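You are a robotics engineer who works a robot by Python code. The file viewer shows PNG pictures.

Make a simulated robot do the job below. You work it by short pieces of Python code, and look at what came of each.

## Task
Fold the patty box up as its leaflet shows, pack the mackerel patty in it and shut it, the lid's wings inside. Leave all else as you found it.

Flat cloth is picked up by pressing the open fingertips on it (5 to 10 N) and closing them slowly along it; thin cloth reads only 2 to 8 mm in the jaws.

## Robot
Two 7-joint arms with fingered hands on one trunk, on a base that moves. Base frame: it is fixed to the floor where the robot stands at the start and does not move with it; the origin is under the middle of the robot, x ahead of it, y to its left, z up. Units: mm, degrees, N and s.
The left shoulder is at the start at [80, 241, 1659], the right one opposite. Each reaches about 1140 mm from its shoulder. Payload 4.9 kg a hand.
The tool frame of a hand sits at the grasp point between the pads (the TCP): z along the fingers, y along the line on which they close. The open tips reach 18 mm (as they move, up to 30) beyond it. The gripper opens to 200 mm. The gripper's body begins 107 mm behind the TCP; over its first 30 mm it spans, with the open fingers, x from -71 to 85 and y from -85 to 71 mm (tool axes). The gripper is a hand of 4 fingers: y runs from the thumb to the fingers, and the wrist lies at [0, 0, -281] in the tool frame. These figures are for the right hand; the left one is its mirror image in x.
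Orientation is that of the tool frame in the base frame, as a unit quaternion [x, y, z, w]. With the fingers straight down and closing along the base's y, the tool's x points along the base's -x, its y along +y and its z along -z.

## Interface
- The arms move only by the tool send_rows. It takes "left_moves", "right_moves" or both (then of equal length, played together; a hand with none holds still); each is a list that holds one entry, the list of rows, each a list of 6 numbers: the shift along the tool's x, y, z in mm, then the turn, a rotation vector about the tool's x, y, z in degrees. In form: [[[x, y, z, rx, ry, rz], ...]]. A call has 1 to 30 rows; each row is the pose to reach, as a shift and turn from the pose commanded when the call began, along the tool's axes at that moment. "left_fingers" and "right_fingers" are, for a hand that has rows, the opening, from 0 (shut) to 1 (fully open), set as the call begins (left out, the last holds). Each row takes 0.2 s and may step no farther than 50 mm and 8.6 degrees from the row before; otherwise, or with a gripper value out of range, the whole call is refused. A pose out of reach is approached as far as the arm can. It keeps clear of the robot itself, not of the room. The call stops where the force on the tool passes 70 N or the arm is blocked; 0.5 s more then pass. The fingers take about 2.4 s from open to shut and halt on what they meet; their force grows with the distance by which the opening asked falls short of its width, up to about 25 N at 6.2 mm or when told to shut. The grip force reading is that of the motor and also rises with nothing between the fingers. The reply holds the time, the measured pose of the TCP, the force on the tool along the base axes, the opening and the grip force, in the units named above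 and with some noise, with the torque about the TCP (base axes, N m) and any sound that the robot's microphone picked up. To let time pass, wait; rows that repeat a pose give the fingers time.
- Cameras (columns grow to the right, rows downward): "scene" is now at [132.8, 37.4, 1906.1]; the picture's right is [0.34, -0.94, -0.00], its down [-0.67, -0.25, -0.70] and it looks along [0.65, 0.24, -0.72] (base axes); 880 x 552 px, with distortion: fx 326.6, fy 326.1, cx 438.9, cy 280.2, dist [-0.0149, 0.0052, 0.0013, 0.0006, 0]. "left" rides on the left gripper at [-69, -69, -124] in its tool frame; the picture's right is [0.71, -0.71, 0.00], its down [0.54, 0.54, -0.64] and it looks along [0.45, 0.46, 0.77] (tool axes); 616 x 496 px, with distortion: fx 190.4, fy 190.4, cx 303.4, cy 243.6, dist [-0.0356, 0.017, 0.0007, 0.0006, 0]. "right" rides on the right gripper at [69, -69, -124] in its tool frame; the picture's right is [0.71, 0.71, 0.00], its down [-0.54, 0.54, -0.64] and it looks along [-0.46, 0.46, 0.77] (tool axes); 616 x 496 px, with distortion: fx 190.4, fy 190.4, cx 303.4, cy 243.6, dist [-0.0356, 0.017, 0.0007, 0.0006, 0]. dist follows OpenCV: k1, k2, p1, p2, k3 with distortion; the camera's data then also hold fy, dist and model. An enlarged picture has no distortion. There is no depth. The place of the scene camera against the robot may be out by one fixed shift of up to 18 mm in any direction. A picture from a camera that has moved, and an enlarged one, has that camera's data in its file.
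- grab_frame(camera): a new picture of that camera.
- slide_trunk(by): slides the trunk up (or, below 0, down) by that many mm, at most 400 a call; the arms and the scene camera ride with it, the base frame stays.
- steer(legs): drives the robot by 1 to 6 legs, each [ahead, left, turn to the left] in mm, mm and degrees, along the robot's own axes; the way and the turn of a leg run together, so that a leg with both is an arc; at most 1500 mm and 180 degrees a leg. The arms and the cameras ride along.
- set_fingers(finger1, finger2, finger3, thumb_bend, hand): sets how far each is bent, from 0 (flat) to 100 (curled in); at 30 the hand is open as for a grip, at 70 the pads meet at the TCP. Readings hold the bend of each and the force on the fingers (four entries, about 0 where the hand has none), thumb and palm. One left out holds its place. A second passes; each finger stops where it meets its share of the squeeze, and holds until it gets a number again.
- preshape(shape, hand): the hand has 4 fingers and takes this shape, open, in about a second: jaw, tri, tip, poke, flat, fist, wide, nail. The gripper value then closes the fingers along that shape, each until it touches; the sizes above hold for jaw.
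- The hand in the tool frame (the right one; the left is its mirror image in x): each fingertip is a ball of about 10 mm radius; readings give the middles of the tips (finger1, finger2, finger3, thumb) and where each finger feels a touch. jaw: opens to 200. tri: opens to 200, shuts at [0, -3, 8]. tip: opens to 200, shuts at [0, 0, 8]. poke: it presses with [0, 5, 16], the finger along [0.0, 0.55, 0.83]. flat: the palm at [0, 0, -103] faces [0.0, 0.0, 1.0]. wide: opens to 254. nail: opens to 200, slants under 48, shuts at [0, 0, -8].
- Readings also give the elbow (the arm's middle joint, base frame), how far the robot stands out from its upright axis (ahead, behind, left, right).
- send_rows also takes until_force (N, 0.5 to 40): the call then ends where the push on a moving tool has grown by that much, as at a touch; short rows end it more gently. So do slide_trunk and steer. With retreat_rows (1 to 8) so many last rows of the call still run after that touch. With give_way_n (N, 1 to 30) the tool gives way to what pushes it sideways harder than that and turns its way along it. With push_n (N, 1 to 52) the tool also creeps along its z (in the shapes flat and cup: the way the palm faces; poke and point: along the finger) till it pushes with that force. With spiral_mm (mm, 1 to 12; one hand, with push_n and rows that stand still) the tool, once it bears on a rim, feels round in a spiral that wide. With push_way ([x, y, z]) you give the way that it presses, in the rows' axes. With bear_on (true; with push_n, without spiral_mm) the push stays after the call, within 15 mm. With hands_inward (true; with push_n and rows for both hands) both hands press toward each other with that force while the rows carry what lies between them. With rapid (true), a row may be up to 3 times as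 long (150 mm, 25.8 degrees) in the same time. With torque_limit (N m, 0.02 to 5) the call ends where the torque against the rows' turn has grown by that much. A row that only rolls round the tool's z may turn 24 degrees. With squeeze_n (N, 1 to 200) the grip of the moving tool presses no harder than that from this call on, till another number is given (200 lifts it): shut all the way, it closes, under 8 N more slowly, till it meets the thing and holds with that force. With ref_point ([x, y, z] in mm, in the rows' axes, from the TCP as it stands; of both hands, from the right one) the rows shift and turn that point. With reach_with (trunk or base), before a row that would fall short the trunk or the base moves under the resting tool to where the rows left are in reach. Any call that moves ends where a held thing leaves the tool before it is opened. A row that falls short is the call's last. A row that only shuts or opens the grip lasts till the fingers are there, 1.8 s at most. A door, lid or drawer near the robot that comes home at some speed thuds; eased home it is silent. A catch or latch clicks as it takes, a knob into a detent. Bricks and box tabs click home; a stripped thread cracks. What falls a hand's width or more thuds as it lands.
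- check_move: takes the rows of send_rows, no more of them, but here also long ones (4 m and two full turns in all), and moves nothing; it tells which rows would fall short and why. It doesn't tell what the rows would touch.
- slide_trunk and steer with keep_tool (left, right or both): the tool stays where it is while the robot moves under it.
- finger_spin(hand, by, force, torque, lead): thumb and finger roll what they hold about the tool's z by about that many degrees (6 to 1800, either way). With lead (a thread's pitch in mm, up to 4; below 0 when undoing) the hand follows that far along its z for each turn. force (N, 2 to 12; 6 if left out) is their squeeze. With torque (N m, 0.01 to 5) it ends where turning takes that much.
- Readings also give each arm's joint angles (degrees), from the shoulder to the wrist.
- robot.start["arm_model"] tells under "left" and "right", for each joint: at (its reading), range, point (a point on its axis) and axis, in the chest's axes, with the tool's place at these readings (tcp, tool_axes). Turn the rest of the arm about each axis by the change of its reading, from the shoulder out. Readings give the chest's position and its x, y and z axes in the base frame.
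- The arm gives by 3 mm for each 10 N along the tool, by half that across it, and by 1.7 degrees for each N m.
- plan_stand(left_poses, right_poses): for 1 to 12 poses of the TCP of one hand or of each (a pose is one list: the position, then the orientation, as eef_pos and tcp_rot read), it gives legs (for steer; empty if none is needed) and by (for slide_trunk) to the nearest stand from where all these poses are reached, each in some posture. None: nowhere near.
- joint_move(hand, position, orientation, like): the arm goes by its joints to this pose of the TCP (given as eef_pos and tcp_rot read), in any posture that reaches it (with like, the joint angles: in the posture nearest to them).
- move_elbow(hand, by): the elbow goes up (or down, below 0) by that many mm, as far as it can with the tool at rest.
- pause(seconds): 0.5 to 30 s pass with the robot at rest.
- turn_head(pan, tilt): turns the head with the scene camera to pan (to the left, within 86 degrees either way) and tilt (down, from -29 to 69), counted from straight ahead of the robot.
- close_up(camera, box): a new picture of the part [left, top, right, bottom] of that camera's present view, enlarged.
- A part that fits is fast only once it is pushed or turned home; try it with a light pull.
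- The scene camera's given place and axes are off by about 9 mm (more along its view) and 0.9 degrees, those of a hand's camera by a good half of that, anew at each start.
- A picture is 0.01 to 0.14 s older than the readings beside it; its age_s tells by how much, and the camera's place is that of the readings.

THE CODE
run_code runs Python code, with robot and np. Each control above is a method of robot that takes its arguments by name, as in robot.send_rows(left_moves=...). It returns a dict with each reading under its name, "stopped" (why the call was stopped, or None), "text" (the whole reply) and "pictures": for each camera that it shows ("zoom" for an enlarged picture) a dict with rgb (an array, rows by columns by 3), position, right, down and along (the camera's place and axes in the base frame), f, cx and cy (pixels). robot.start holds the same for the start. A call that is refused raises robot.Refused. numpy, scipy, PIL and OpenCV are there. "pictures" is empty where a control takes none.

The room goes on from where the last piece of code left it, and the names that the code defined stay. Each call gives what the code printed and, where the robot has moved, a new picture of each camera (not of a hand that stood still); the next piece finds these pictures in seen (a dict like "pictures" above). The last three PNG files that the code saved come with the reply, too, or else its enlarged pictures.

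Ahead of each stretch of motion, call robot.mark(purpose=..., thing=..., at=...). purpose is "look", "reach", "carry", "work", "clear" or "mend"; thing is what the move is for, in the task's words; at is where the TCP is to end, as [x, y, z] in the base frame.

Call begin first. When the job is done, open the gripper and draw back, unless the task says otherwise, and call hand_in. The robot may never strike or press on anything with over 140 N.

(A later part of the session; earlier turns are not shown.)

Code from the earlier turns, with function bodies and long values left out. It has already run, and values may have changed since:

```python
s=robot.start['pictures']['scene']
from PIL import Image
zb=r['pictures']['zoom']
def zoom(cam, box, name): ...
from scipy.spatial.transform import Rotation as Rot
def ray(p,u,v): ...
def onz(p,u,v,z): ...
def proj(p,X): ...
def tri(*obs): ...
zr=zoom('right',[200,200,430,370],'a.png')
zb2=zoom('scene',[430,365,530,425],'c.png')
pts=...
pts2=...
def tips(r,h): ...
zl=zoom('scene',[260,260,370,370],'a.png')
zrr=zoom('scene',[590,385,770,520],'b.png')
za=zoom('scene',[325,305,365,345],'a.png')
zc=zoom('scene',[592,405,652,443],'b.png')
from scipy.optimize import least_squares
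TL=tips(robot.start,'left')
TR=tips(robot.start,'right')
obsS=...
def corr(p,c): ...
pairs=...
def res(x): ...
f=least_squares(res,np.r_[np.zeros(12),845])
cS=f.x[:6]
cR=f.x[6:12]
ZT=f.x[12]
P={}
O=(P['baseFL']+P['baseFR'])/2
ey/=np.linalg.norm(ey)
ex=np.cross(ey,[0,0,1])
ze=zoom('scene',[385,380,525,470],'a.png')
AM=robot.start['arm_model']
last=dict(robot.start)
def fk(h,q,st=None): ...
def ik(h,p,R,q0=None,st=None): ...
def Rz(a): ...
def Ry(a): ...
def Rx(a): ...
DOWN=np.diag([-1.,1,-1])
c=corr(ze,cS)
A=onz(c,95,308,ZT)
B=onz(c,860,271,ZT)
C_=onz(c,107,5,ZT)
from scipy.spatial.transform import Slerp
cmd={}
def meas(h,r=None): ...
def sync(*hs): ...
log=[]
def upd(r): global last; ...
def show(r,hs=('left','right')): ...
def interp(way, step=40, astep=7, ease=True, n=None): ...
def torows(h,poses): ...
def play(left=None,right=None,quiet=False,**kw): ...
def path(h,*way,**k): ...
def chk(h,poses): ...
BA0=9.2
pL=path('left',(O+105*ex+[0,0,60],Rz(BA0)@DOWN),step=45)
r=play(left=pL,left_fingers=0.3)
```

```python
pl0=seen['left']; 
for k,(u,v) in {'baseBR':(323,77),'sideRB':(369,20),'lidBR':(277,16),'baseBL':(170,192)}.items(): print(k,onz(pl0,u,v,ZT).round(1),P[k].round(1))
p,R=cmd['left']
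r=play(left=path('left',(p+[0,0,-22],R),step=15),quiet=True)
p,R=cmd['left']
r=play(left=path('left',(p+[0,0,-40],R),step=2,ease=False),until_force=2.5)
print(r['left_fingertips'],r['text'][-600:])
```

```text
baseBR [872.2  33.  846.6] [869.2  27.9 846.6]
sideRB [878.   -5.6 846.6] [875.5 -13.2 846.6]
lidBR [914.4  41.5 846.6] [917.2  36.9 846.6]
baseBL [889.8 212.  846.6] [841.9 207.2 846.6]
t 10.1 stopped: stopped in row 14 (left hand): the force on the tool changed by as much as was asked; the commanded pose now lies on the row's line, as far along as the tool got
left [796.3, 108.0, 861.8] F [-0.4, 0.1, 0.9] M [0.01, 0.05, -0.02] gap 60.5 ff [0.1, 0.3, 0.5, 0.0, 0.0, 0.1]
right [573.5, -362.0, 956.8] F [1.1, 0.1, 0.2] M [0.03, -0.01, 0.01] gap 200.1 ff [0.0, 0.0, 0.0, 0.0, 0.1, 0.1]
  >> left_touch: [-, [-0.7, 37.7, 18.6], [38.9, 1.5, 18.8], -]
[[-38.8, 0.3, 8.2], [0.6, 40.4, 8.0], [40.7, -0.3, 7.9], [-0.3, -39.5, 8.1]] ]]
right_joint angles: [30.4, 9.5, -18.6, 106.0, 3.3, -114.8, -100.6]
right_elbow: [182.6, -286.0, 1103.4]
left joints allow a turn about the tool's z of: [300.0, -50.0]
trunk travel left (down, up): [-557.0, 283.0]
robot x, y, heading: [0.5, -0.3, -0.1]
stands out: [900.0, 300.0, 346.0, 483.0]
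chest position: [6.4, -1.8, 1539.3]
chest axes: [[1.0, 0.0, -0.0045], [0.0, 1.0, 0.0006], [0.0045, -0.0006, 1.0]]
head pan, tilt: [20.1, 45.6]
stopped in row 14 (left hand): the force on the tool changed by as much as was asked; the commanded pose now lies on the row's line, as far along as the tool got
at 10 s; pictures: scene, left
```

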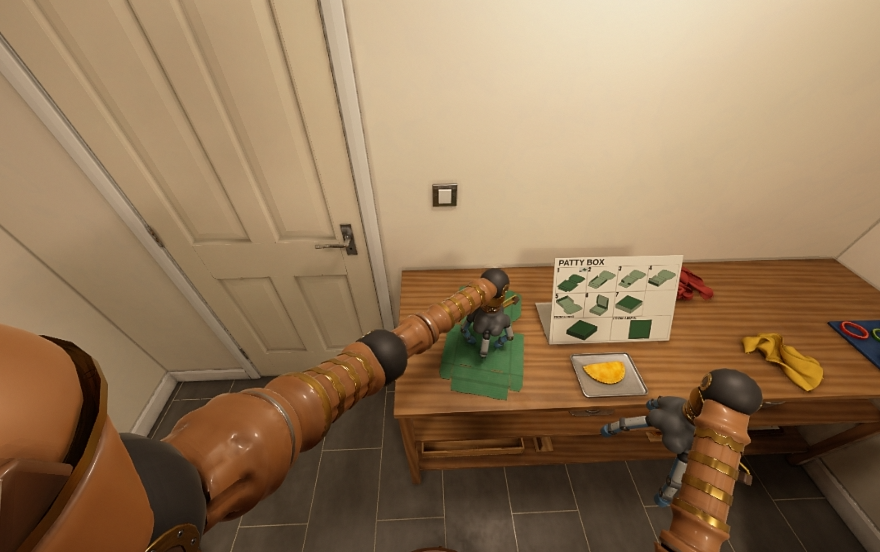

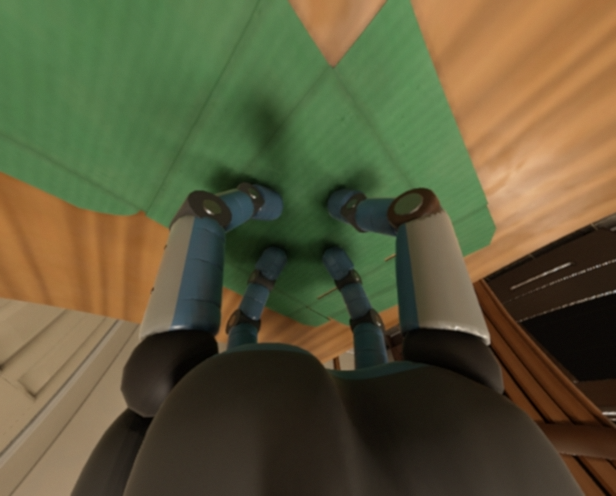

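```python
l1=zoom('left',[240,0,510,270],'a.png')
s1=zoom('scene',[385,305,545,425],'b.png')
l2=zoom('left',[110,170,410,340],'c.png')
print(l1['rgb'].shape,l2['rgb'].shape, s1['position'],s1['along'])
```

```text
(500, 616, 3) (500, 616, 3) [ 134.3   34.1 1786.3] [ 0.6539  0.2406 -0.7173]
at 10 s; pictures: a.png, b.png, c.png
```

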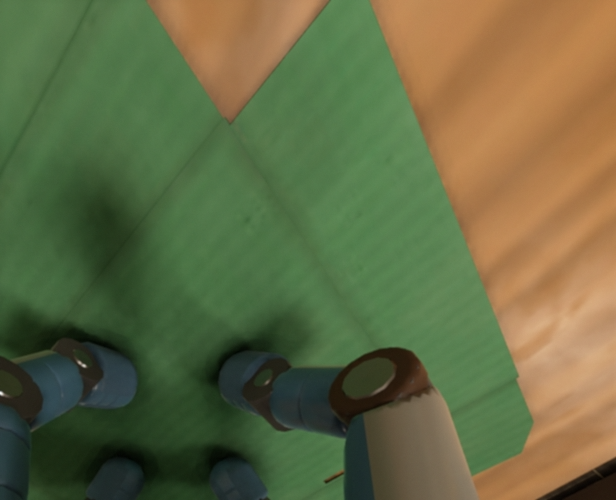

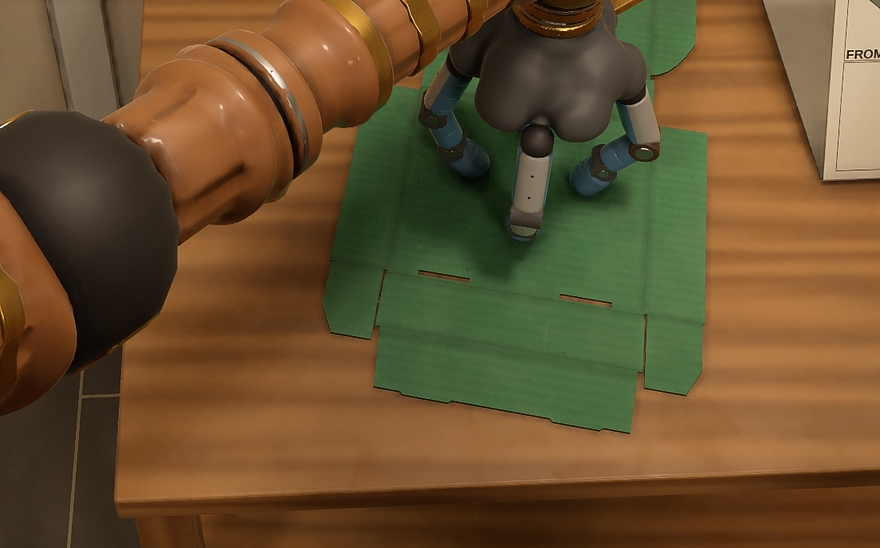

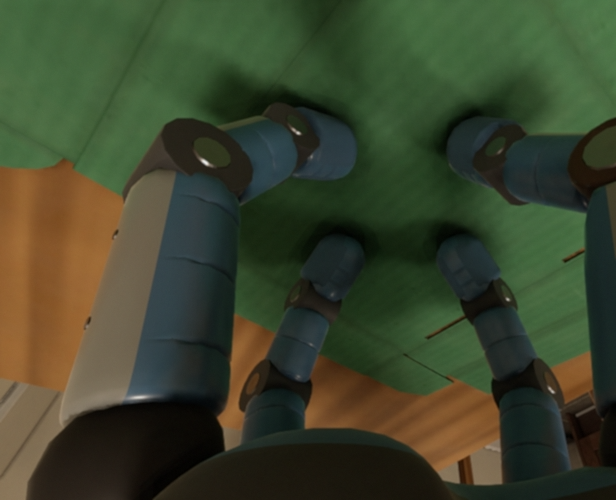

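```python
ZC=843.2; ZT=841.4
TL1=tips(last,'left')
print(proj(l2,TL1).round(),proj(corr(s1,cS),TL1).round())
# model points (u,v) as functions of dims
def model(d):
    W,D,H,E,F,I,Wi,B,Lw,L,Wg=d
    return {'baseFL':(0,W+.5),'baseFR':(0,-W-.5),'baseBL':(D,W),'baseBR':(D,-W),'sideLF':(0.4,W+H),'sideRF':(0.4,-W-H),'sideLB':(D,W+H),'sideRB':(D,-W-H),
     'earL1':(-E,W+2),'earR1':(-E,-W-2),'fwL':(-F,W),'fwR':(-F,-W),'inL':(-I,Wi),'inR':(-I,-Wi),'lidFL':(L,Lw),'lidFR':(L,-Lw)}
d0=np.array([91,163.5,41,54.5,43.5,88,85,45,87,367,34.])
ob=[('S',zb,k,*pts[k]) for k in ('lidFL','lidFR','baseBL','baseBR','sideLB','sideRB')]+[('S',zb2,k,*pts2[k]) for k in ('baseFL','baseFR','sideLF','sideRF','earL1','earR1','fwL','fwR','inL','inR')]
ob+=[('R',zr,'inR',487,198),('R',zr,'inL',584,257),('R',zr,'sideRB',303,294)]
ob+=[('L',pl0,'baseBR',323,77),('L',pl0,'sideRB',369,20),('L',l1,'baseBR',230,123),('L',l1,'sideRF',518,378),('L',l2,'sideLF',454,381),('L',l2,'baseFL',405,354)]
ob+=[('S',s1,'sideRB',707,133),('S',s1,'sideRF',705,323),('S',s1,'sideLF',330,260),('S',s1,'inL',374,386),('S',s1,'inR',630,432),('S',s1,'baseFR',646,315),('S',s1,'baseFL',386,270)]
obT=[('S',)+o for o in obsS]+[('S',s1,474,162,TL1[2]*0+TL1[1]),('S',s1,587,180,TL1[3]),('L',l2,328,145,TL1[0]),('L',l2,477,150,TL1[3]),('L',l2,336,260,TL1[1]),('L',l2,464,260,TL1[2])]
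def res(x):
    cc={'S':x[:6],'R':x[6:12],'L':x[12:18]};o=np.r_[x[18:20],ZC];Rb=Rz(x[20]);m=model(x[21:]);out=[]
    for c,p,k,u,v in ob:
        X=o+Rb@np.r_[m[k],0];oo,d=ray(corr(p,cc[c]),u,v);out+=list(np.cross(d,X-oo)/1.0)
    for c,p,u,v,X in obT:
        oo,d=ray(corr(p,cc[c]),u,v);out+=list(np.cross(d,X-oo)/2)
    out+=list(x[:3]/0.7)+list(x[3:6]/8)+list(x[6:9]/0.4)+list(x[9:12]/3)+list(x[12:15]/0.4)+list(x[15:18]/3)+list((x[21:]-d0)/5)
    return np.array(out)
f=least_squares(res,np.r_[cS,cR,np.zeros(6),O[:2],9.2,d0]);np.set_printoptions(suppress=True,linewidth=160);print(f.x.round(2));print(np.linalg.norm(f.fun[:3*(len(ob)+len(obT))].reshape(-1,3),axis=1).round(1))
cS,cR,cL=f.x[:6],f.x[6:12],f.x[12:18];O=np.r_[f.x[18:20],ZC];BA0=f.x[20]
c=corr(s1,cS)
A=onz(c,115,501,ZT);B=onz(c,870,470,ZT);C_=onz(c,141,10,ZT);print(A,B,C_)
print(np.degrees(np.arctan2(*(B-A)[1::-1])),np.degrees(np.arctan2(*(C_-A)[1::-1])))
```

```text
[[326. 145.]
 [339. 253.]
 [461. 253.]
 [473. 143.]] [[534. 123.]
 [475. 157.]
 [524. 211.]
 [582. 173.]]
[  0.93  -0.48  -0.2   14.21  -0.38   9.23  -0.24  -0.2   -0.54   0.88   0.66   4.58   0.14  -2.16   3.77   0.19  -1.38  -5.05 692.9   89.57   9.55  91.65
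 165.08  35.25  53.28  42.28  86.44  84.53  45.    86.33 367.33  34.  ]
[ 0.3  0.2  0.8  2.2  4.7  4.6  1.1  1.6  5.1  4.1  0.7  1.7  0.4  1.4  0.5  0.4  0.9  1.1  1.6  2.5  4.4  3.  10.6 35.7 22.8  4.1  4.4  4.7  0.6  0.7  1.3
  1.8  3.9  3.3  2.1  2.3  1.3  2.   3.3  4.1  3.   1.1  5.1  3.3]
[465.01436288 287.60728033 841.4       ] [ 651.7642057  -156.94857392  841.4       ] [839.0089036  447.50472315 841.4       ]
-67.21360825068186 23.148621798918274
at 10 s; pictures: none, as the robot has not moved
```

```python
ob=[o for o in ob if not (o[0]=='L' and o[2]=='sideLF')]
f=least_squares(res,np.r_[cS*0,cR*0,np.zeros(6),O[:2],9.2,d0],loss='soft_l1');print(f.x.round(2));print(np.linalg.norm(res(f.x)[:3*(len(ob)+len(obT))].reshape(-1,3),axis=1).round(1))
cS,cR,cL=f.x[:6],f.x[6:12],f.x[12:18];O=np.r_[f.x[18:20],ZC];BA0=f.x[20]
c=corr(s1,cS)
A=onz(c,115,501,ZT);B=onz(c,870,470,ZT);C_=onz(c,141,10,ZT);print(A,B,C_)
print(np.degrees(np.arctan2(*(B-A)[1::-1])),np.degrees(np.arctan2(*(C_-A)[1::-1])))
```

```text
[  1.25  -0.1   -0.16   5.08  -0.35   4.38  -0.23  -0.4   -0.02  -0.35   1.01   0.8    0.01   0.29   0.01  -0.72  -0.68  -7.47 698.86  93.08   9.19  91.22
 164.83  41.02  55.01  43.91  88.41  85.2   45.    87.08 370.55  34.  ]
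[0.3 0.4 1.  0.5 0.1 0.6 0.3 0.2 0.2 0.1 0.2 0.1 0.4 0.4 0.4 0.2 0.3 0.5 0.3 0.3 0.3 0.4 1.3 0.3 0.3 0.7 0.2 0.1 0.4 0.4 0.1 0.9 1.1 1.9 2.8 1.  2.8 1.  1.7
 1.1 1.5 2.  2.2]
[468.1693086  292.91344279 841.4       ] [ 654.78280823 -155.47247032  841.4       ] [846.70800203 452.73144787 841.4       ]
-67.40343532777294 22.889338566788258
at 10 s; pictures: none, as the robot has not moved
```

```python
Cn=np.array([468.2,292.9,ZC]);TA=22.7
O1=Cn+Rz(TA)@[-50,-78,0]
p,R=cmd['left']
loc=Rz(-BA0)@(p-O);print(loc)
pt=O1+Rz(TA)@loc;Rt=Rz(TA-BA0)@R
robot.mark(purpose='carry',thing='patty box',at=list(pt))
pp=[(p,R)]*3+path('left',(pt,Rt),step=13)
chk('left',pp)
r=play(left=pp,push_n=10,bear_on=True)
print(O1,pt,r['left_fingertips'],r['left_joint angles'])
```

```text
[98.57426779 -0.83421924 18.6       ]
every row is in reach
left fingertips at the last pose, as now bent (base frame): [[579.0, 253.0, 853.0], [527.0, 274.0, 853.0], [506.0, 222.0, 853.0], [558.0, 201.0, 853.0]]
t 15.8 stopped: None
left [543.4, 238.2, 861.7] F [3.2, -1.6, 12.5] M [0.02, 0.07, -0.04] gap 60.8 ff [0.0, 7.4, 1.9, 0.0, 4.0, 0.0]
right [573.1, -362.2, 956.9] F [0.4, -0.6, -0.3] M [-0.03, -0.03, 0.02] gap 200.1 ff [0.1, 0.1, 0.1, 0.0, 0.1, 0.0]
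  >> left_touch: [-, [2.9, 38.0, 18.9], [38.2, 5.9, 18.8], [3.2, -42.6, 18.8]]
[452.17376683 201.64672691 843.2       ] [543.43421376 238.91753344 861.8       ] [[-38.8, 0.3, 8.2], [0.6, 40.4, 8.0], [40.7, -0.3, 7.9], [-0.3, -39.5, 8.1]] [44.2, 1.0, -45.3, 102.0, 0.6, -102.2, 113.6]
at 16 s; pictures: scene, left
```

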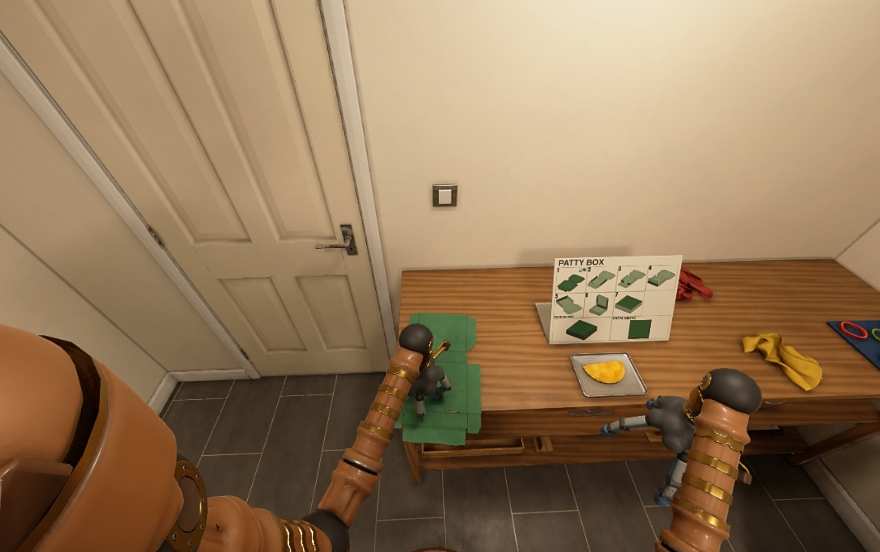

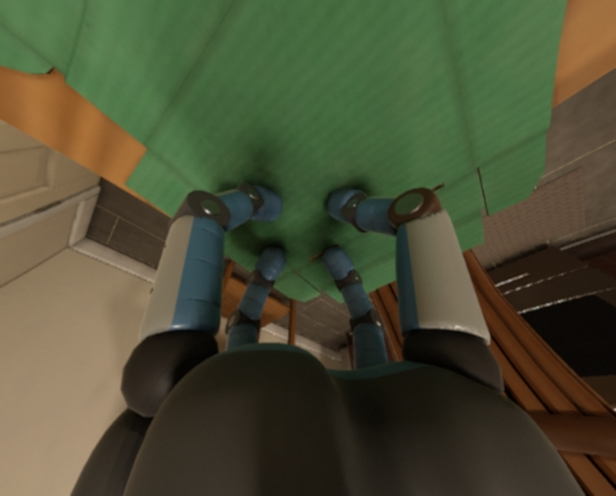

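```python
s2=zoom('scene',[360,305,530,455],'a.png')
l3=zoom('left',[300,60,600,300],'b.png')
l4=zoom('left',[0,0,300,240],'c.png')
```

```text
at 16 s; pictures: a.png, b.png, c.png
```

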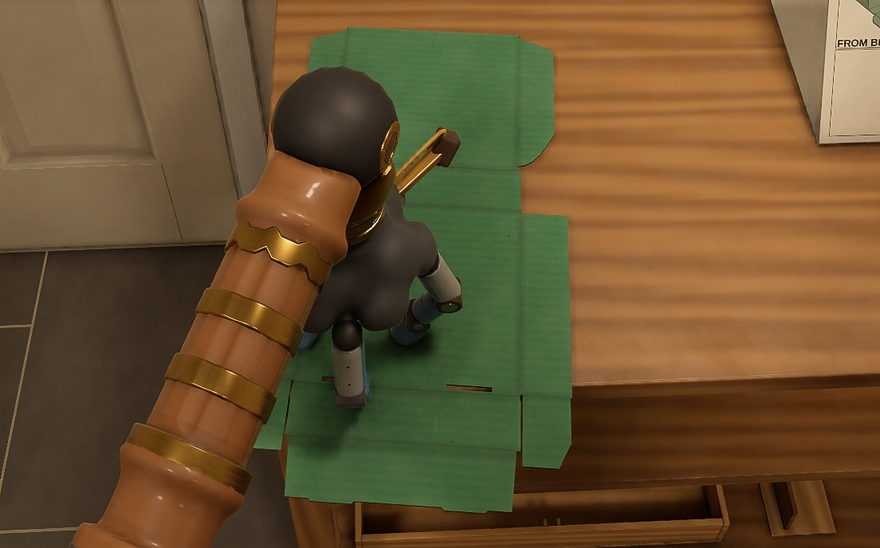

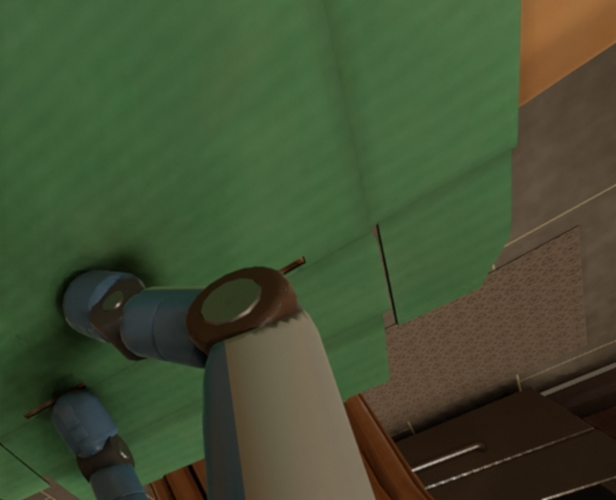

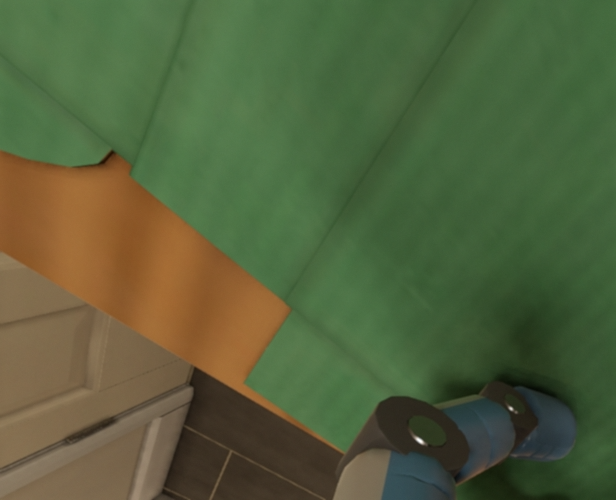

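```python
dims=f.x[21:].copy();M=model(dims)
CC={'S':cS,'R':cR,'L':cL}
def fitpose(obs,x0):
    def rs(x):
        out=[]
        for c,p,k,u,v in obs:
            m=M[k] if isinstance(k,str) else k
            X=np.r_[x[:2],ZC]+Rz(x[2])@(np.r_[m,0] if len(m)==2 else np.array(m,float));oo,d=ray(corr(p,CC[c]),u,v);out+=list(np.cross(d,X-oo))
        return np.array(out)
    g=least_squares(rs,x0,loss='soft_l1');print('pose',g.x.round(1),'res',np.linalg.norm(g.fun.reshape(-1,3),axis=1).round(1));return np.r_[g.x[:2],ZC],g.x[2]
oS=[('S',s2,'lidFL',348,27),('S',s2,'lidFR',519,35),('S',s2,'sideRB',568,216),('S',s2,'baseBR',522,213),('S',s2,'baseFR',522,395),('S',s2,'inL',285,496),('S',s2,'inR',512,512),('S',s2,'baseFL',291,380)]
oL=[('L',l3,'baseFR',376,225),('L',l3,'sideRF',516,149),('L',l4,'baseBL',291,309),('L',l4,'sideLB',245,381)]
fitpose(oS,[450,200,20]);fitpose(oL,[450,200,20]);O2,BA=fitpose(oS+oL,[450,200,20])
print('in table frame',Rz(-TA)@(O2-Cn),'hand in box',Rz(-BA)@(meas('left')[0]-O2))
print('edge by left cam',Rz(-TA)@(onz(corr(l3,cL),521,105,ZT)-Cn),Rz(-TA)@(onz(corr(l3,cL),615,46,ZT)-Cn),Rz(-TA)@(onz(corr(l4,cL),1,252,ZT)-Cn),Rz(-TA)@(onz(corr(l4,cL),340,457,ZT)-Cn))
for k,(u,v) in {'backwall corner':(132,175),'notch':(112,152),'wing':(100,164),'w2':(62,166),'w3':(0,151),'crease':(190,0),'wingcrease':(0,57)}.items(): print(k,(Rz(-BA)@(onz(corr(l4,cL),u,v,ZC)-O2)).round(1))
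print(r['text'])
```

```text
pose [518.  181.7  16.4] res [0.8 0.5 0.4 0.3 0.6 0.1 0.1 1.6]
pose [516.  181.1  16.3] res [0.9 0.8 0.2 0.7]
pose [517.4 181.6  16.4] res [0.4 0.9 0.6 0.8 1.  0.8 0.7 1.7 0.4 1.9 1.4 1.6]
in table frame [   2.40009512 -121.69573426    0.        ] hand in box [40.99285334 46.95920415 18.5       ]
edge by left cam [  -0.65011291 -255.86835812   -1.8       ] [  -1.84064678 -276.63868164   -1.8       ] [246.29979361  -0.67738438  -1.8       ] [140.27343341   2.10394332  -1.8       ]
backwall corner [207.2  89.6   0. ]
notch [212.1  87.9   0. ]
wing [213.5  93.7   0. ]
w2 [220.1 102.6   0. ]
w3 [231.5 111.8   0. ]
crease [207.5  40.2   0. ]
wingcrease [234.   87.3   0. ]
time: 15.8
left_eef_pos: [543.4, 238.2, 861.7]
left_tcp_rot: [-0.195, 0.981, 0.001, 0.004]
left_ft_force: [3.2, -1.6, 12.5]
left_still pressing with: 10
left_moment: [0.02, 0.07, -0.04]
left_finger_gap: 60.8
left_gripper_force: 0.0
left_shape: jaw
left_bend: [58.0, 58.0, 58.0, 58.0]
left_finger forces: [0.0, 7.4, 1.9, 0.0, 4.0, 0.0]
left_fingertips: [[-38.8, 0.3, 8.2], [0.6, 40.4, 8.0], [40.7, -0.3, 7.9], [-0.3, -39.5, 8.1]]
left_touch: [-, [2.9, 38.0, 18.9], [38.2, 5.9, 18.8], [3.2, -42.6, 18.8]]
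left_joint angles: [44.2, 1.0, -45.3, 102.0, 0.6, -102.2, 113.6]
left_elbow: [124.7, 246.0, 1090.1]
right_eef_pos: [573.1, -362.2, 956.9]
right_tcp_rot: [0.0, 1.0, 0.0, 0.0]
right_ft_force: [0.4, -0.6, -0.3]
right_moment: [-0.03, -0.03, 0.02]
right_finger_gap: 200.1
right_gripper_force: 0.1
right_shape: jaw
right_bend: [30.0, 30.0, 30.0, 30.0]
right_finger forces: [0.1, 0.1, 0.1, 0.0, 0.1, 0.0]
right_fingertips: [[109.5, 0.0, 7.7], [-0.9, 108.2, 8.2], [-108.5, -0.7, 8.2], [0.5, -110.4, 7.7]]
right_joint angles: [30.3, 9.7, -18.6, 105.6, 3.3, -114.7, -100.5]
right_elbow: [182.6, -285.3, 1104.1]
left joints allow a turn about the tool's z of: [280.0, -50.0]
trunk travel left (down, up): [-557.0, 283.0]
robot x, y, heading: [0.5, -0.3, -0.1]
stands out: [693.0, 300.0, 350.0, 483.0]
chest position: [3.4, -1.7, 1539.9]
chest axes: [[1.0, 0.0, -0.0026], [0.0, 1.0, 0.0008], [0.0026, -0.0008, 1.0]]
head pan, tilt: [20.1, 45.6]
at 16 s; pictures: none, as the robot has not moved
```

```python
def B(u,v,w=0): return O2+Rz(BA)@np.array([u,v,w],float)
p,R=cmd['left']
robot.mark(purpose='mend',thing='patty box',at=list(B(112,-6,19)))
R1=Rz(BA)@DOWN
r=play(left=path('left',(p+[0,0,10]+0.1*(B(112,-6,19)-p),R),(B(105,0,31),R1),(B(112,-6,21),R1),step=20),quiet=True)
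p,R=cmd['left']
loc=np.array([112,-6,21.])+[-7,6,0]
pt=O1+Rz(TA)@loc;Rt=Rz(TA+1)@DOWN
robot.mark(purpose='carry',thing='patty box',at=list(pt))
pp=[(p,R)]*5+path('left',(pt,Rt),step=6)
r=play(left=pp,push_n=5,bear_on=True)
s2=zoom('scene',[360,325,530,475],'a.png')
l3=zoom('left',[280,0,600,300],'b.png')
l4=zoom('left',[0,0,300,300],'c.png')
```

```text
t 22.2 stopped: None
left [547.5, 243.3, 861.2] F [2.1, -1.1, 6.4] M [0.09, -0.17, -0.02] gap 59.6 ff [4.9, 1.0, 0.6, 0.0, 0.0, 0.1]
right [573.4, -362.8, 958.8] F [0.6, 0.2, -0.1] M [-0.01, 0.0, 0.01] gap 200.1 ff [0.0, 0.0, 0.1, 0.1, 0.1, 0.0]
  >> left_touch: [[-38.6, -0.5, 19.8], [-0.5, 37.4, 19.2], [36.9, 4.5, 19.2], -]
at 22 s; pictures: scene, left, a.png, b.png, c.png
```

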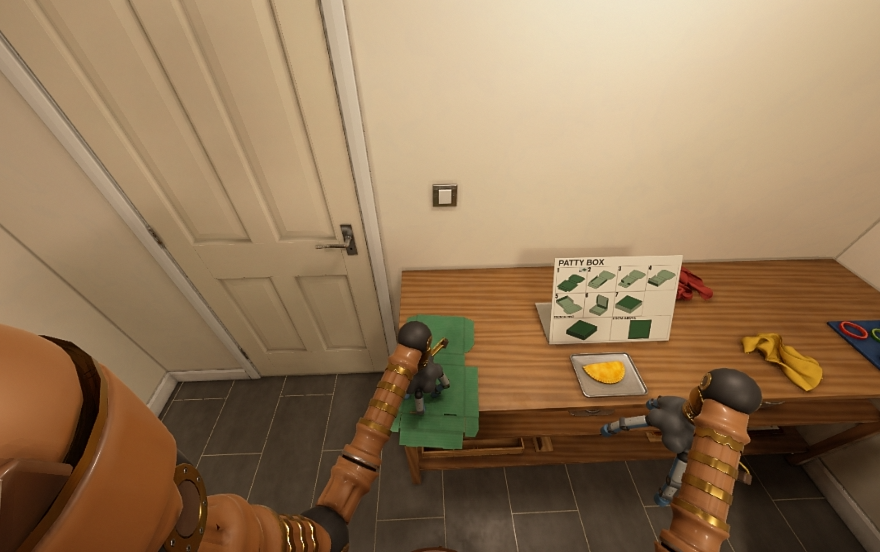

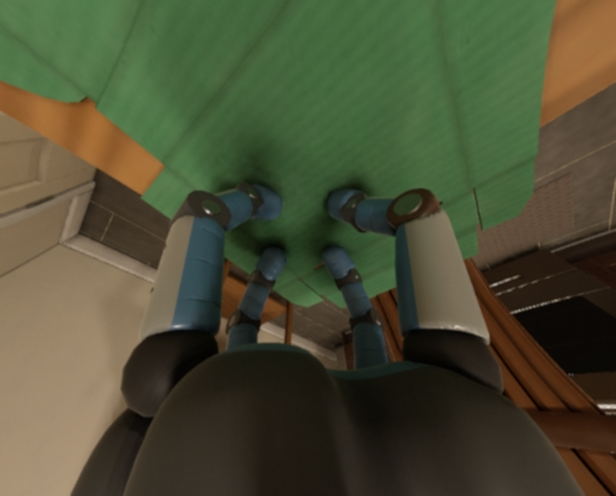

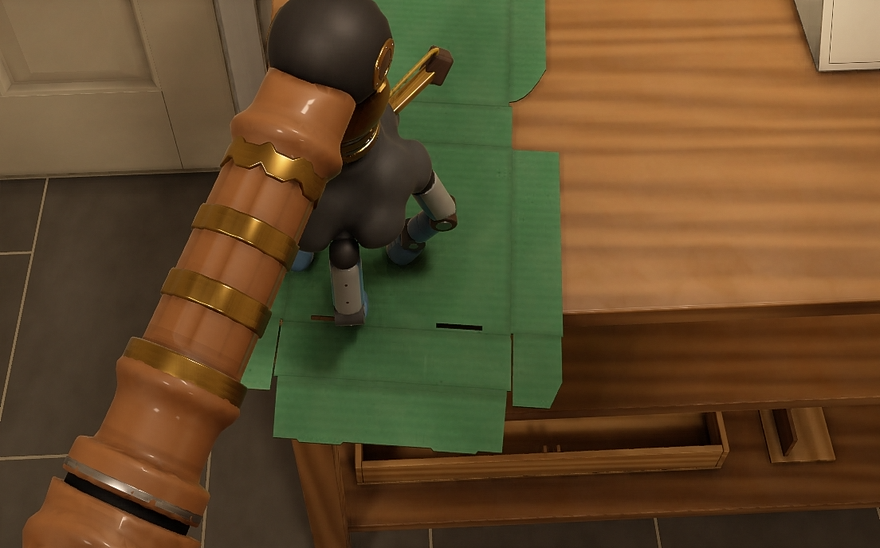

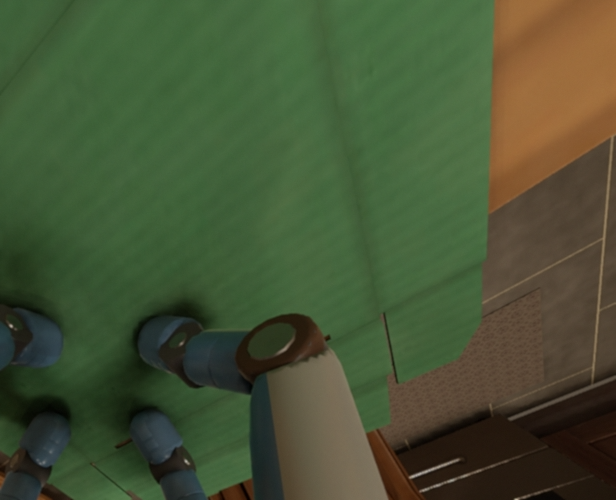

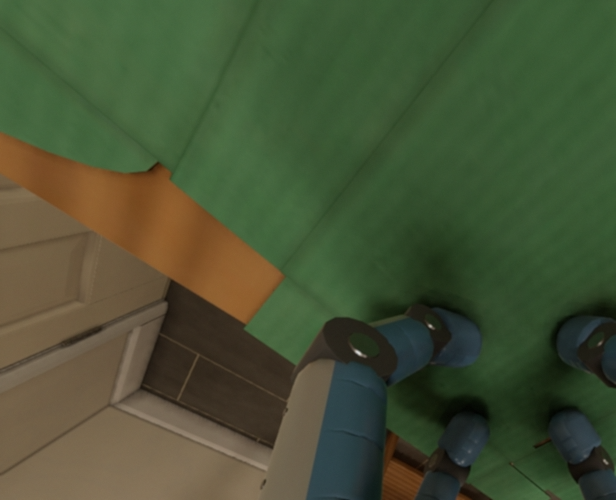

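```python
oS=[('S',s2,'sideRB',559,152),('S',s2,'baseBR',513,150),('S',s2,'baseFR',512,334),('S',s2,'inL',274,436),('S',s2,'inR',502,452),('S',s2,'baseFL',280,320)]
oL=[('L',l3,'baseFR',384,312),('L',l3,'sideRF',485,259),('L',l4,'baseBL',284,275),('L',l4,'sideLB',245,327)]
O2,BA=fitpose(oS+oL,[500,190,16])
print('in table frame',Rz(-TA)@(O2-Cn),'hand in box',Rz(-BA)@(meas('left')[0]-O2))
p,R=cmd['left']
pt=p+Rz(TA)@[-36,0,0]
robot.mark(purpose='carry',thing='patty box',at=list(pt))
r=play(left=[(p,R)]*3+path('left',(pt,R),step=10),push_n=20,bear_on=True)
s2=zoom('scene',[360,325,530,475],'a.png')
l3=zoom('left',[280,0,600,300],'b.png')
l4=zoom('left',[0,0,300,300],'c.png')
```

```text
pose [506.5 185.9  16.6] res [0.2 0.7 0.3 0.4 0.2 2.  1.4 1.2 0.3 0.7]
in table frame [  -5.94741724 -113.51209254    0.        ] hand in box [55.65574999 43.33992199 18.        ]
t 24.3 stopped: None
left [517.0, 231.3, 860.6] F [5.6, 2.3, 21.9] M [0.0, -0.04, -0.11] gap 59.5 ff [3.4, 6.7, 4.3, 0.1, 6.3, 0.1]
right [573.4, -362.8, 958.7] F [0.2, 0.0, 0.0] M [0.04, 0.02, 0.01] gap 200.1 ff [0.0, 0.0, 0.1, 0.0, 0.0, 0.0]
  >> left_touch: [[-36.9, -1.2, 19.1], [4.2, 36.0, 19.0], [35.6, 0.0, 19.5], [3.0, -41.2, 19.3]]
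at 24 s; pictures: scene, left, a.png, b.png, c.png
```

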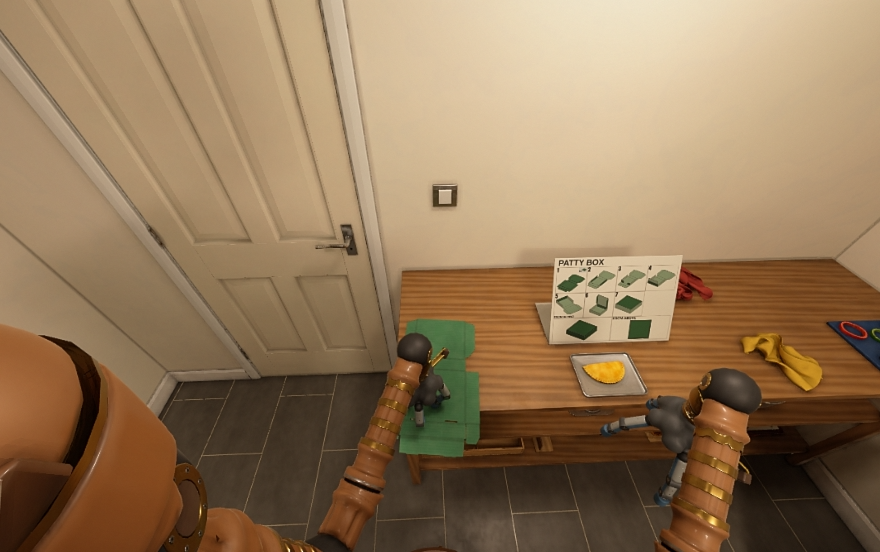

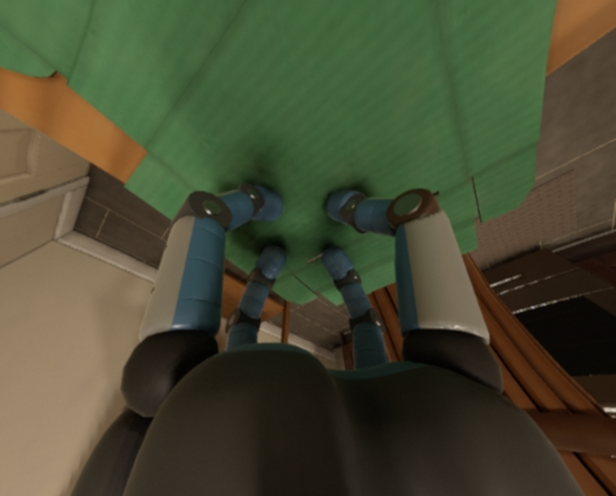

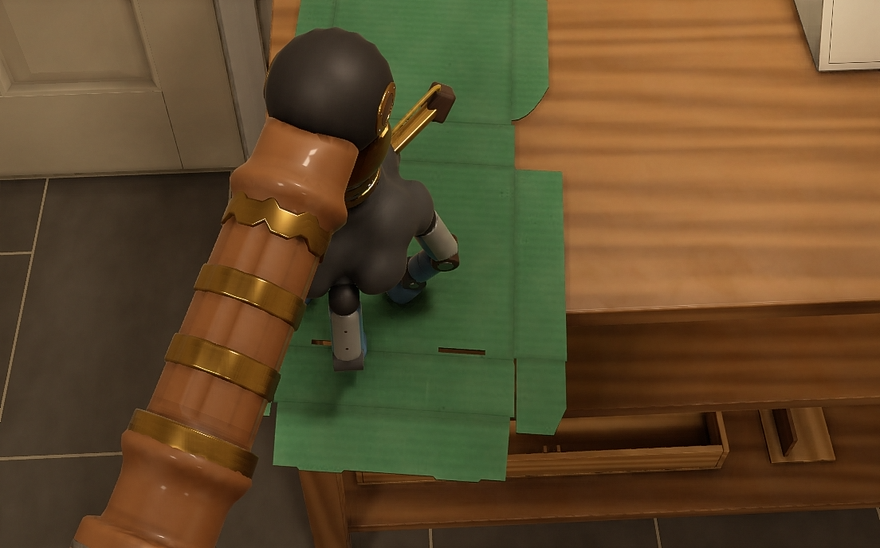

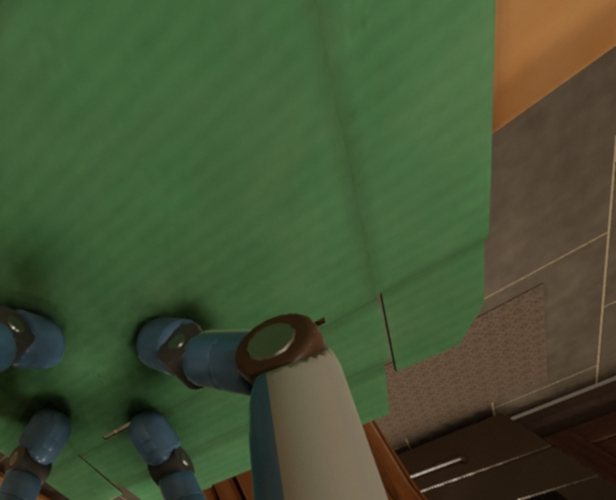

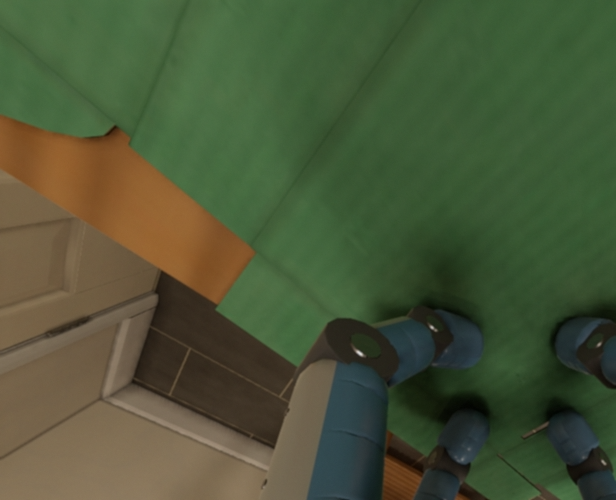

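```python
oS=[('S',s2,'sideRB',562,171),('S',s2,'baseBR',516,169),('S',s2,'baseFR',516,358),('S',s2,'inL',273,464),('S',s2,'inR',506,480),('S',s2,'sideRF',566,361)]
oL=[('L',l3,'baseFR',381,294),('L',l3,'sideRF',488,238),('L',l4,'baseBL',255,251),('L',l4,'sideLB',217,309)]
O2,BA=fitpose(oS+oL,[490,190,16])
print('in table frame',Rz(-TA)@(O2-Cn),'hand in box',Rz(-BA)@(meas('left')[0]-O2))
robot.mark(purpose='reach',thing='right side wall of the patty box',at=list(B(15,-125,-15)))
r=upd(robot.preshape(shape='poke',hand='right'));show(r);print(r['right_fingertips'],r['right_bend'],r['right_finger_gap'])
a=zoom('scene',[590,370,770,520],'a.png')
b=robot.grab_frame(camera='right')['pictures']['right'];Image.fromarray(b['rgb']).save('b.png')
```

```text
pose [488.3 177.6  16.6] res [0.6 0.3 0.6 0.8 0.5 1.2 1.4 1.3 0.5 0.8]
in table frame [ -25.9485004  -114.11014151    0.        ] hand in box [42.87906638 43.21191895 17.4       ]
t 25.9 stopped: None
left [515.7, 229.9, 860.6] F [4.3, 1.8, 19.5] M [0.01, -0.02, 0.05] gap 60.9 ff [2.8, 7.8, 3.7, 0.1, 6.6, 0.1]
right [573.3, -362.9, 959.0] F [-0.3, 0.4, 0.4] M [0.01, -0.01, -0.03] gap 0.0 ff [0.0, 0.1, 0.0, 0.0, 0.1, 0.0]
  >> left_touch: [[-37.7, 1.2, 18.3], [-0.9, 37.3, 19.2], [40.5, 6.8, 18.7], [2.1, -42.2, 19.3]]
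[[32.2, 0.2, -34.9], [0.7, 31.7, -37.0], [-32.3, -0.6, -35.0], [-0.1, 6.1, 5.3]] [75.0, 76.0, 75.0, 80.0] 0.0
at 26 s; pictures: scene, right, a.png, b.png
```

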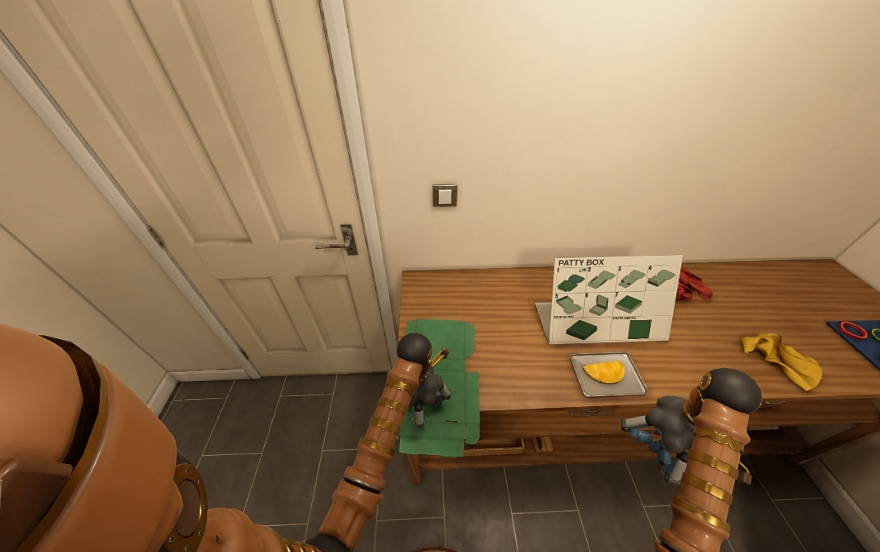

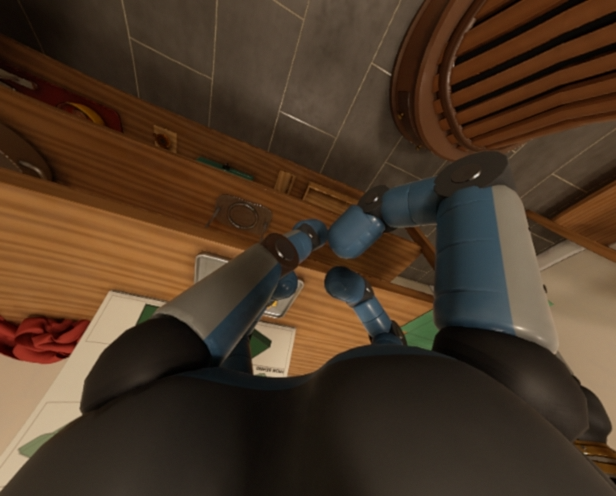

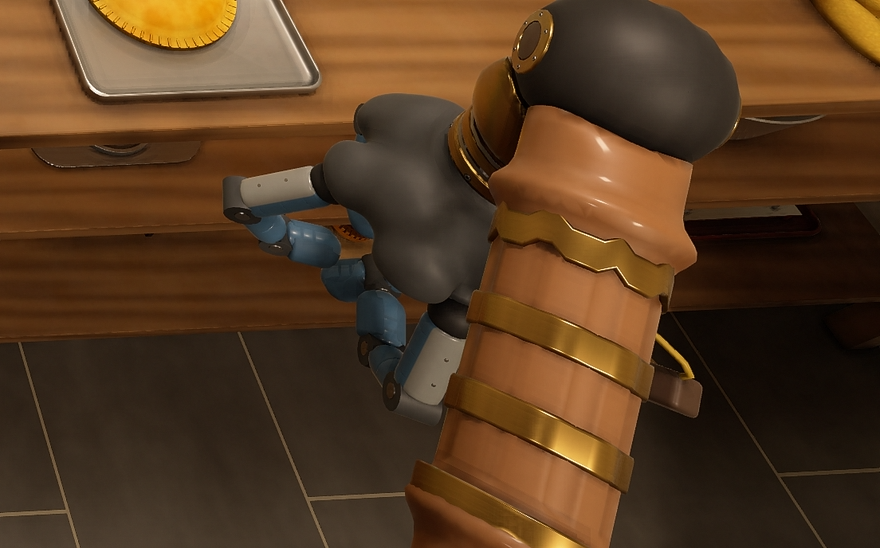

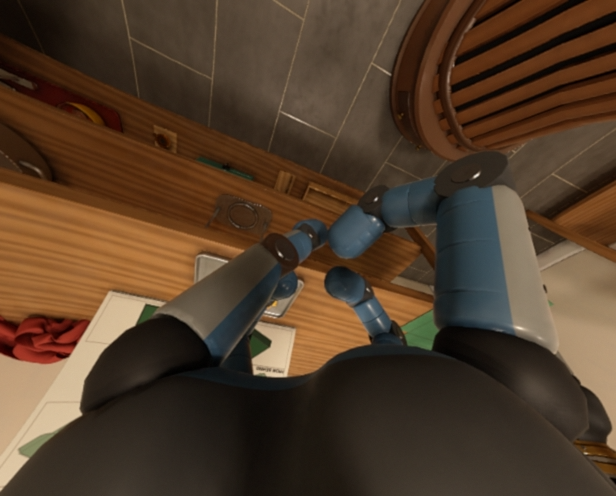

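```python
def onplane_tool(pic,u,v,h,axis,st,off=0):
    p,R=meas(h,st);o,d=ray(pic,u,v);o=R.T@(o-p);d=R.T@d;return o+d*(off-o[axis])/d[axis]
ca=corr(a,cS)
for k,(u,v,off) in {'base':(325,182,0),'pip':(240,214,13),'dip':(280,249,11),'tip':(322,250,0)}.items(): print(k,onplane_tool(ca,u,v,'right',0,last,off).round())
cb=corr(b,cR)
for k,(u,v,off) in {'t base':(200,365,0),'t pip':(280,249,13),'t dip':(309,235,11)}.items(): print(k,onplane_tool(cb,u,v,'right',0,last,off).round())
for k,(u,v,off) in {'f1 base':(500,370,0),'f1 pip':(474,174,-13),'f1 dip':(375,201,-11)}.items(): print(k,onplane_tool(cb,u,v,'right',1,last,off).round())
st0=robot.start
cz=corr(zc,cS)
for k,(u,v,off) in {'base':(830,225,0),'pip':(480,340,13),'dip':(300,398,11),'tip':(205,378,0)}.items(): print('open',k,onplane_tool(cz,u,v,'right',0,st0,off).round())
print(proj(ca,meas('right')[0]+meas('right')[1]@[69,-69,-124]),proj(ca,meas('right')[0]+meas('right')[1]@[0,0,-281]))
```

```text
base [   0.   61. -102.]
pip [ 13.  93. -56.]
dip [ 11.  57. -26.]
tip [  0.  30. -21.]
t base [   0.  -45. -105.]
t pip [ 13. -31. -52.]
t dip [ 11.  -7. -16.]
f1 base [  64.    0. -109.]
f1 pip [ 91. -13. -62.]
f1 dip [ 61. -11. -37.]
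open base [   0.   61. -102.]
open pip [ 13.  95. -59.]
open dip [ 11. 108. -17.]
open tip [  0. 114.   7.]
[[626.88144905 374.23845816]] [[629.03344026  73.95548626]]
at 26 s; pictures: none, as the robot has not moved
```

```python
TIP=np.array([0,6,5.3])
def seg(a,b,r,n=5): return [np.r_[np.array(a)+(np.array(b)-np.array(a))*t,r] for t in np.linspace(0,1,n)]
def finger(ang,pts):
    d=np.array([np.cos(np.radians(ang)),np.sin(np.radians(ang)),0]);q=[d*r+[0,0,z] for r,z in pts]
    return seg(q[0],q[1],13,6)+seg(q[1],q[2],12.5,5)+seg(q[2],q[3],11.5,4)
def jawpts(rt,zt=8):
    # two-link guess for knuckles
    b=np.array([57,-112.]);t=np.array([rt,zt]);dd=np.radians(np.interp(rt,[10,40,110],[-45,-33,12]));dip=t-27*np.array([np.sin(dd),np.cos(dd)])
    L=np.linalg.norm(dip-b);l1,l2=62,44;x=min((L*L+l1*l1-l2*l2)/(2*L),l1);y=np.sqrt(max(l1*l1-x*x,0));e=(dip-b)/L
    return [b,b+e*x+np.array([e[1],-e[0]])*y,dip,t]
CURL=[(57,-112),(91,-63),(58,-36),(32,-35.5)];THP=[(55,-112),(31,-55),(9,-17),(-6,5.3)]
def handmodel(h,shape,rt=40):
    S={}
    if shape=='poke':
        S['f1']=finger(0,CURL);S['f2']=finger(90,CURL);S['f3']=finger(180,CURL);S['th']=finger(270,THP)
    else:
        rts=rt if hasattr(rt,'__len__') else [rt]*4
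        for k,a_,x in zip(('f1','f2','f3','th'),(0,90,180,270),rts): S[k]=finger(a_,jawpts(x))
    S['palm']=[np.r_[45*np.cos(t),45*np.sin(t),z,27] for t in np.linspace(0,2*np.pi,12,endpoint=False) for z in(-132,-145)]
    S['wrist']=seg([0,0,-170],[0,0,-240],42,4)+[np.r_[0,0,-281,52]]
    S['cam']=seg([25,-25,-170],[72,-72,-132],12,4)+[np.r_[72,-72,-130,20]]
    out={}
    for k,v in S.items():
        v=np.array(v,float)
        if h=='left': v[:,0]*=-1
        out[k]=v
    return out
def place(hm,pose): return {k:np.c_[v[:,:3]@pose[1].T+pose[0],v[:,3]] for k,v in hm.items()}
def d_table(W):
    out={}
    for k,v in W.items():
        q=(v[:,:3]-np.r_[Cn[:2],ZT])@Rz(TA)
        d=np.c_[np.maximum(-q[:,0],0),np.maximum(q[:,1],0),np.maximum(q[:,2],0)]
        out[k]=(np.linalg.norm(d,axis=1)-v[:,3]).min()
    return out
def d_hands(A,Bm):
    best=(1e9,)
    for k,v in A.items():
        for j,w in Bm.items():
            d=(np.linalg.norm(v[:,None,:3]-w[None,:,:3],axis=2)-v[:,None,3]-w[None,:,3]).min()
            if d<best[0]: best=(round(d,1),k,j)
    return best
def report(h,shape,poses,other=None,rt=40):
    hm=handmodel(h,shape,rt);bt=(1e9,);bh=(1e9,)
    for i,ps in enumerate(poses):
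        W=place(hm,ps);dt=d_table(W);k=min(dt,key=dt.get)
        if dt[k]<bt[0]: bt=(round(dt[k],1),k,i)
        if other is not None:
            x=d_hands(W,other)
            if x[0]<bh[0]: bh=x+(i,)
    print(h,len(poses),'rows; table',bt,'other hand',bh)
def tp(c,R): return (np.array(c,float)-R@TIP,R)
def RR(e,yaw=0): return Rz(BA+yaw)@Rx(90-e)@DOWN
WL=place(handmodel('left','jaw',40),meas('left'))
app=path('right',tp(B(10,-175,28),RR(62)),tp(B(16,-153,-8),RR(62)),tp(B(16,-131,-16),RR(62)),step=40)
app=path('right',tp(B(10,-175,28),RR(62)),step=45);app+=interp([app[-1],tp(B(16,-153,-10),RR(62)),tp(B(16,-132,-17),RR(62))],step=12)
report('right','poke',app,WL);chk('right',app)
def arcR(ph0,ph1,n):
    out=[]
    for ph in np.linspace(ph0,ph1,n):
        rr=np.interp(ph,[-22,20,60],[43,36,33]);e=np.interp(ph,[-22,0,90],[62,62,40])
        out.append(tp(B(16,-91.2-rr*np.cos(np.radians(ph)),rr*np.sin(np.radians(ph))),RR(e)))
    return out
fold=arcR(-15,88,13)
report('right','poke',fold,WL)
r=play(right=app)
a=zoom('scene',[400,350,560,480],'a.png')
```

```text
right 17 rows; table (np.float64(5.9), 'f3', 16) other hand (np.float64(40.9), 'f2', 'th', 16)
every row is in reach
right fingertips at the last pose, as now bent (base frame): [[516.0, 24.0, 859.0], [539.0, 59.0, 876.0], [577.0, 42.0, 859.0], [540.0, 56.0, 827.0]]
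right 13 rows; table (np.float64(12.1), 'f3', 0) other hand (np.float64(42.0), 'f2', 'th', 0)
t 29.8 stopped: None
left [514.7, 231.4, 860.3] F [2.3, -0.4, 18.7] M [0.08, 0.02, 0.03] gap 60.5 ff [1.4, 9.1, 2.7, 0.1, 6.2, 0.0]
right [542.4, 48.3, 826.4] F [0.2, -0.3, 0.0] M [-0.01, 0.01, 0.0] gap 0.0 ff [0.1, 0.0, 0.1, 0.0, 0.1, 0.0]
  >> left_touch: [[-37.5, 1.0, 20.4], [2.1, 40.0, 19.9], [38.6, 2.6, 19.4], [0.6, -42.9, 19.8]]
at 30 s; pictures: scene, right, a.png
```

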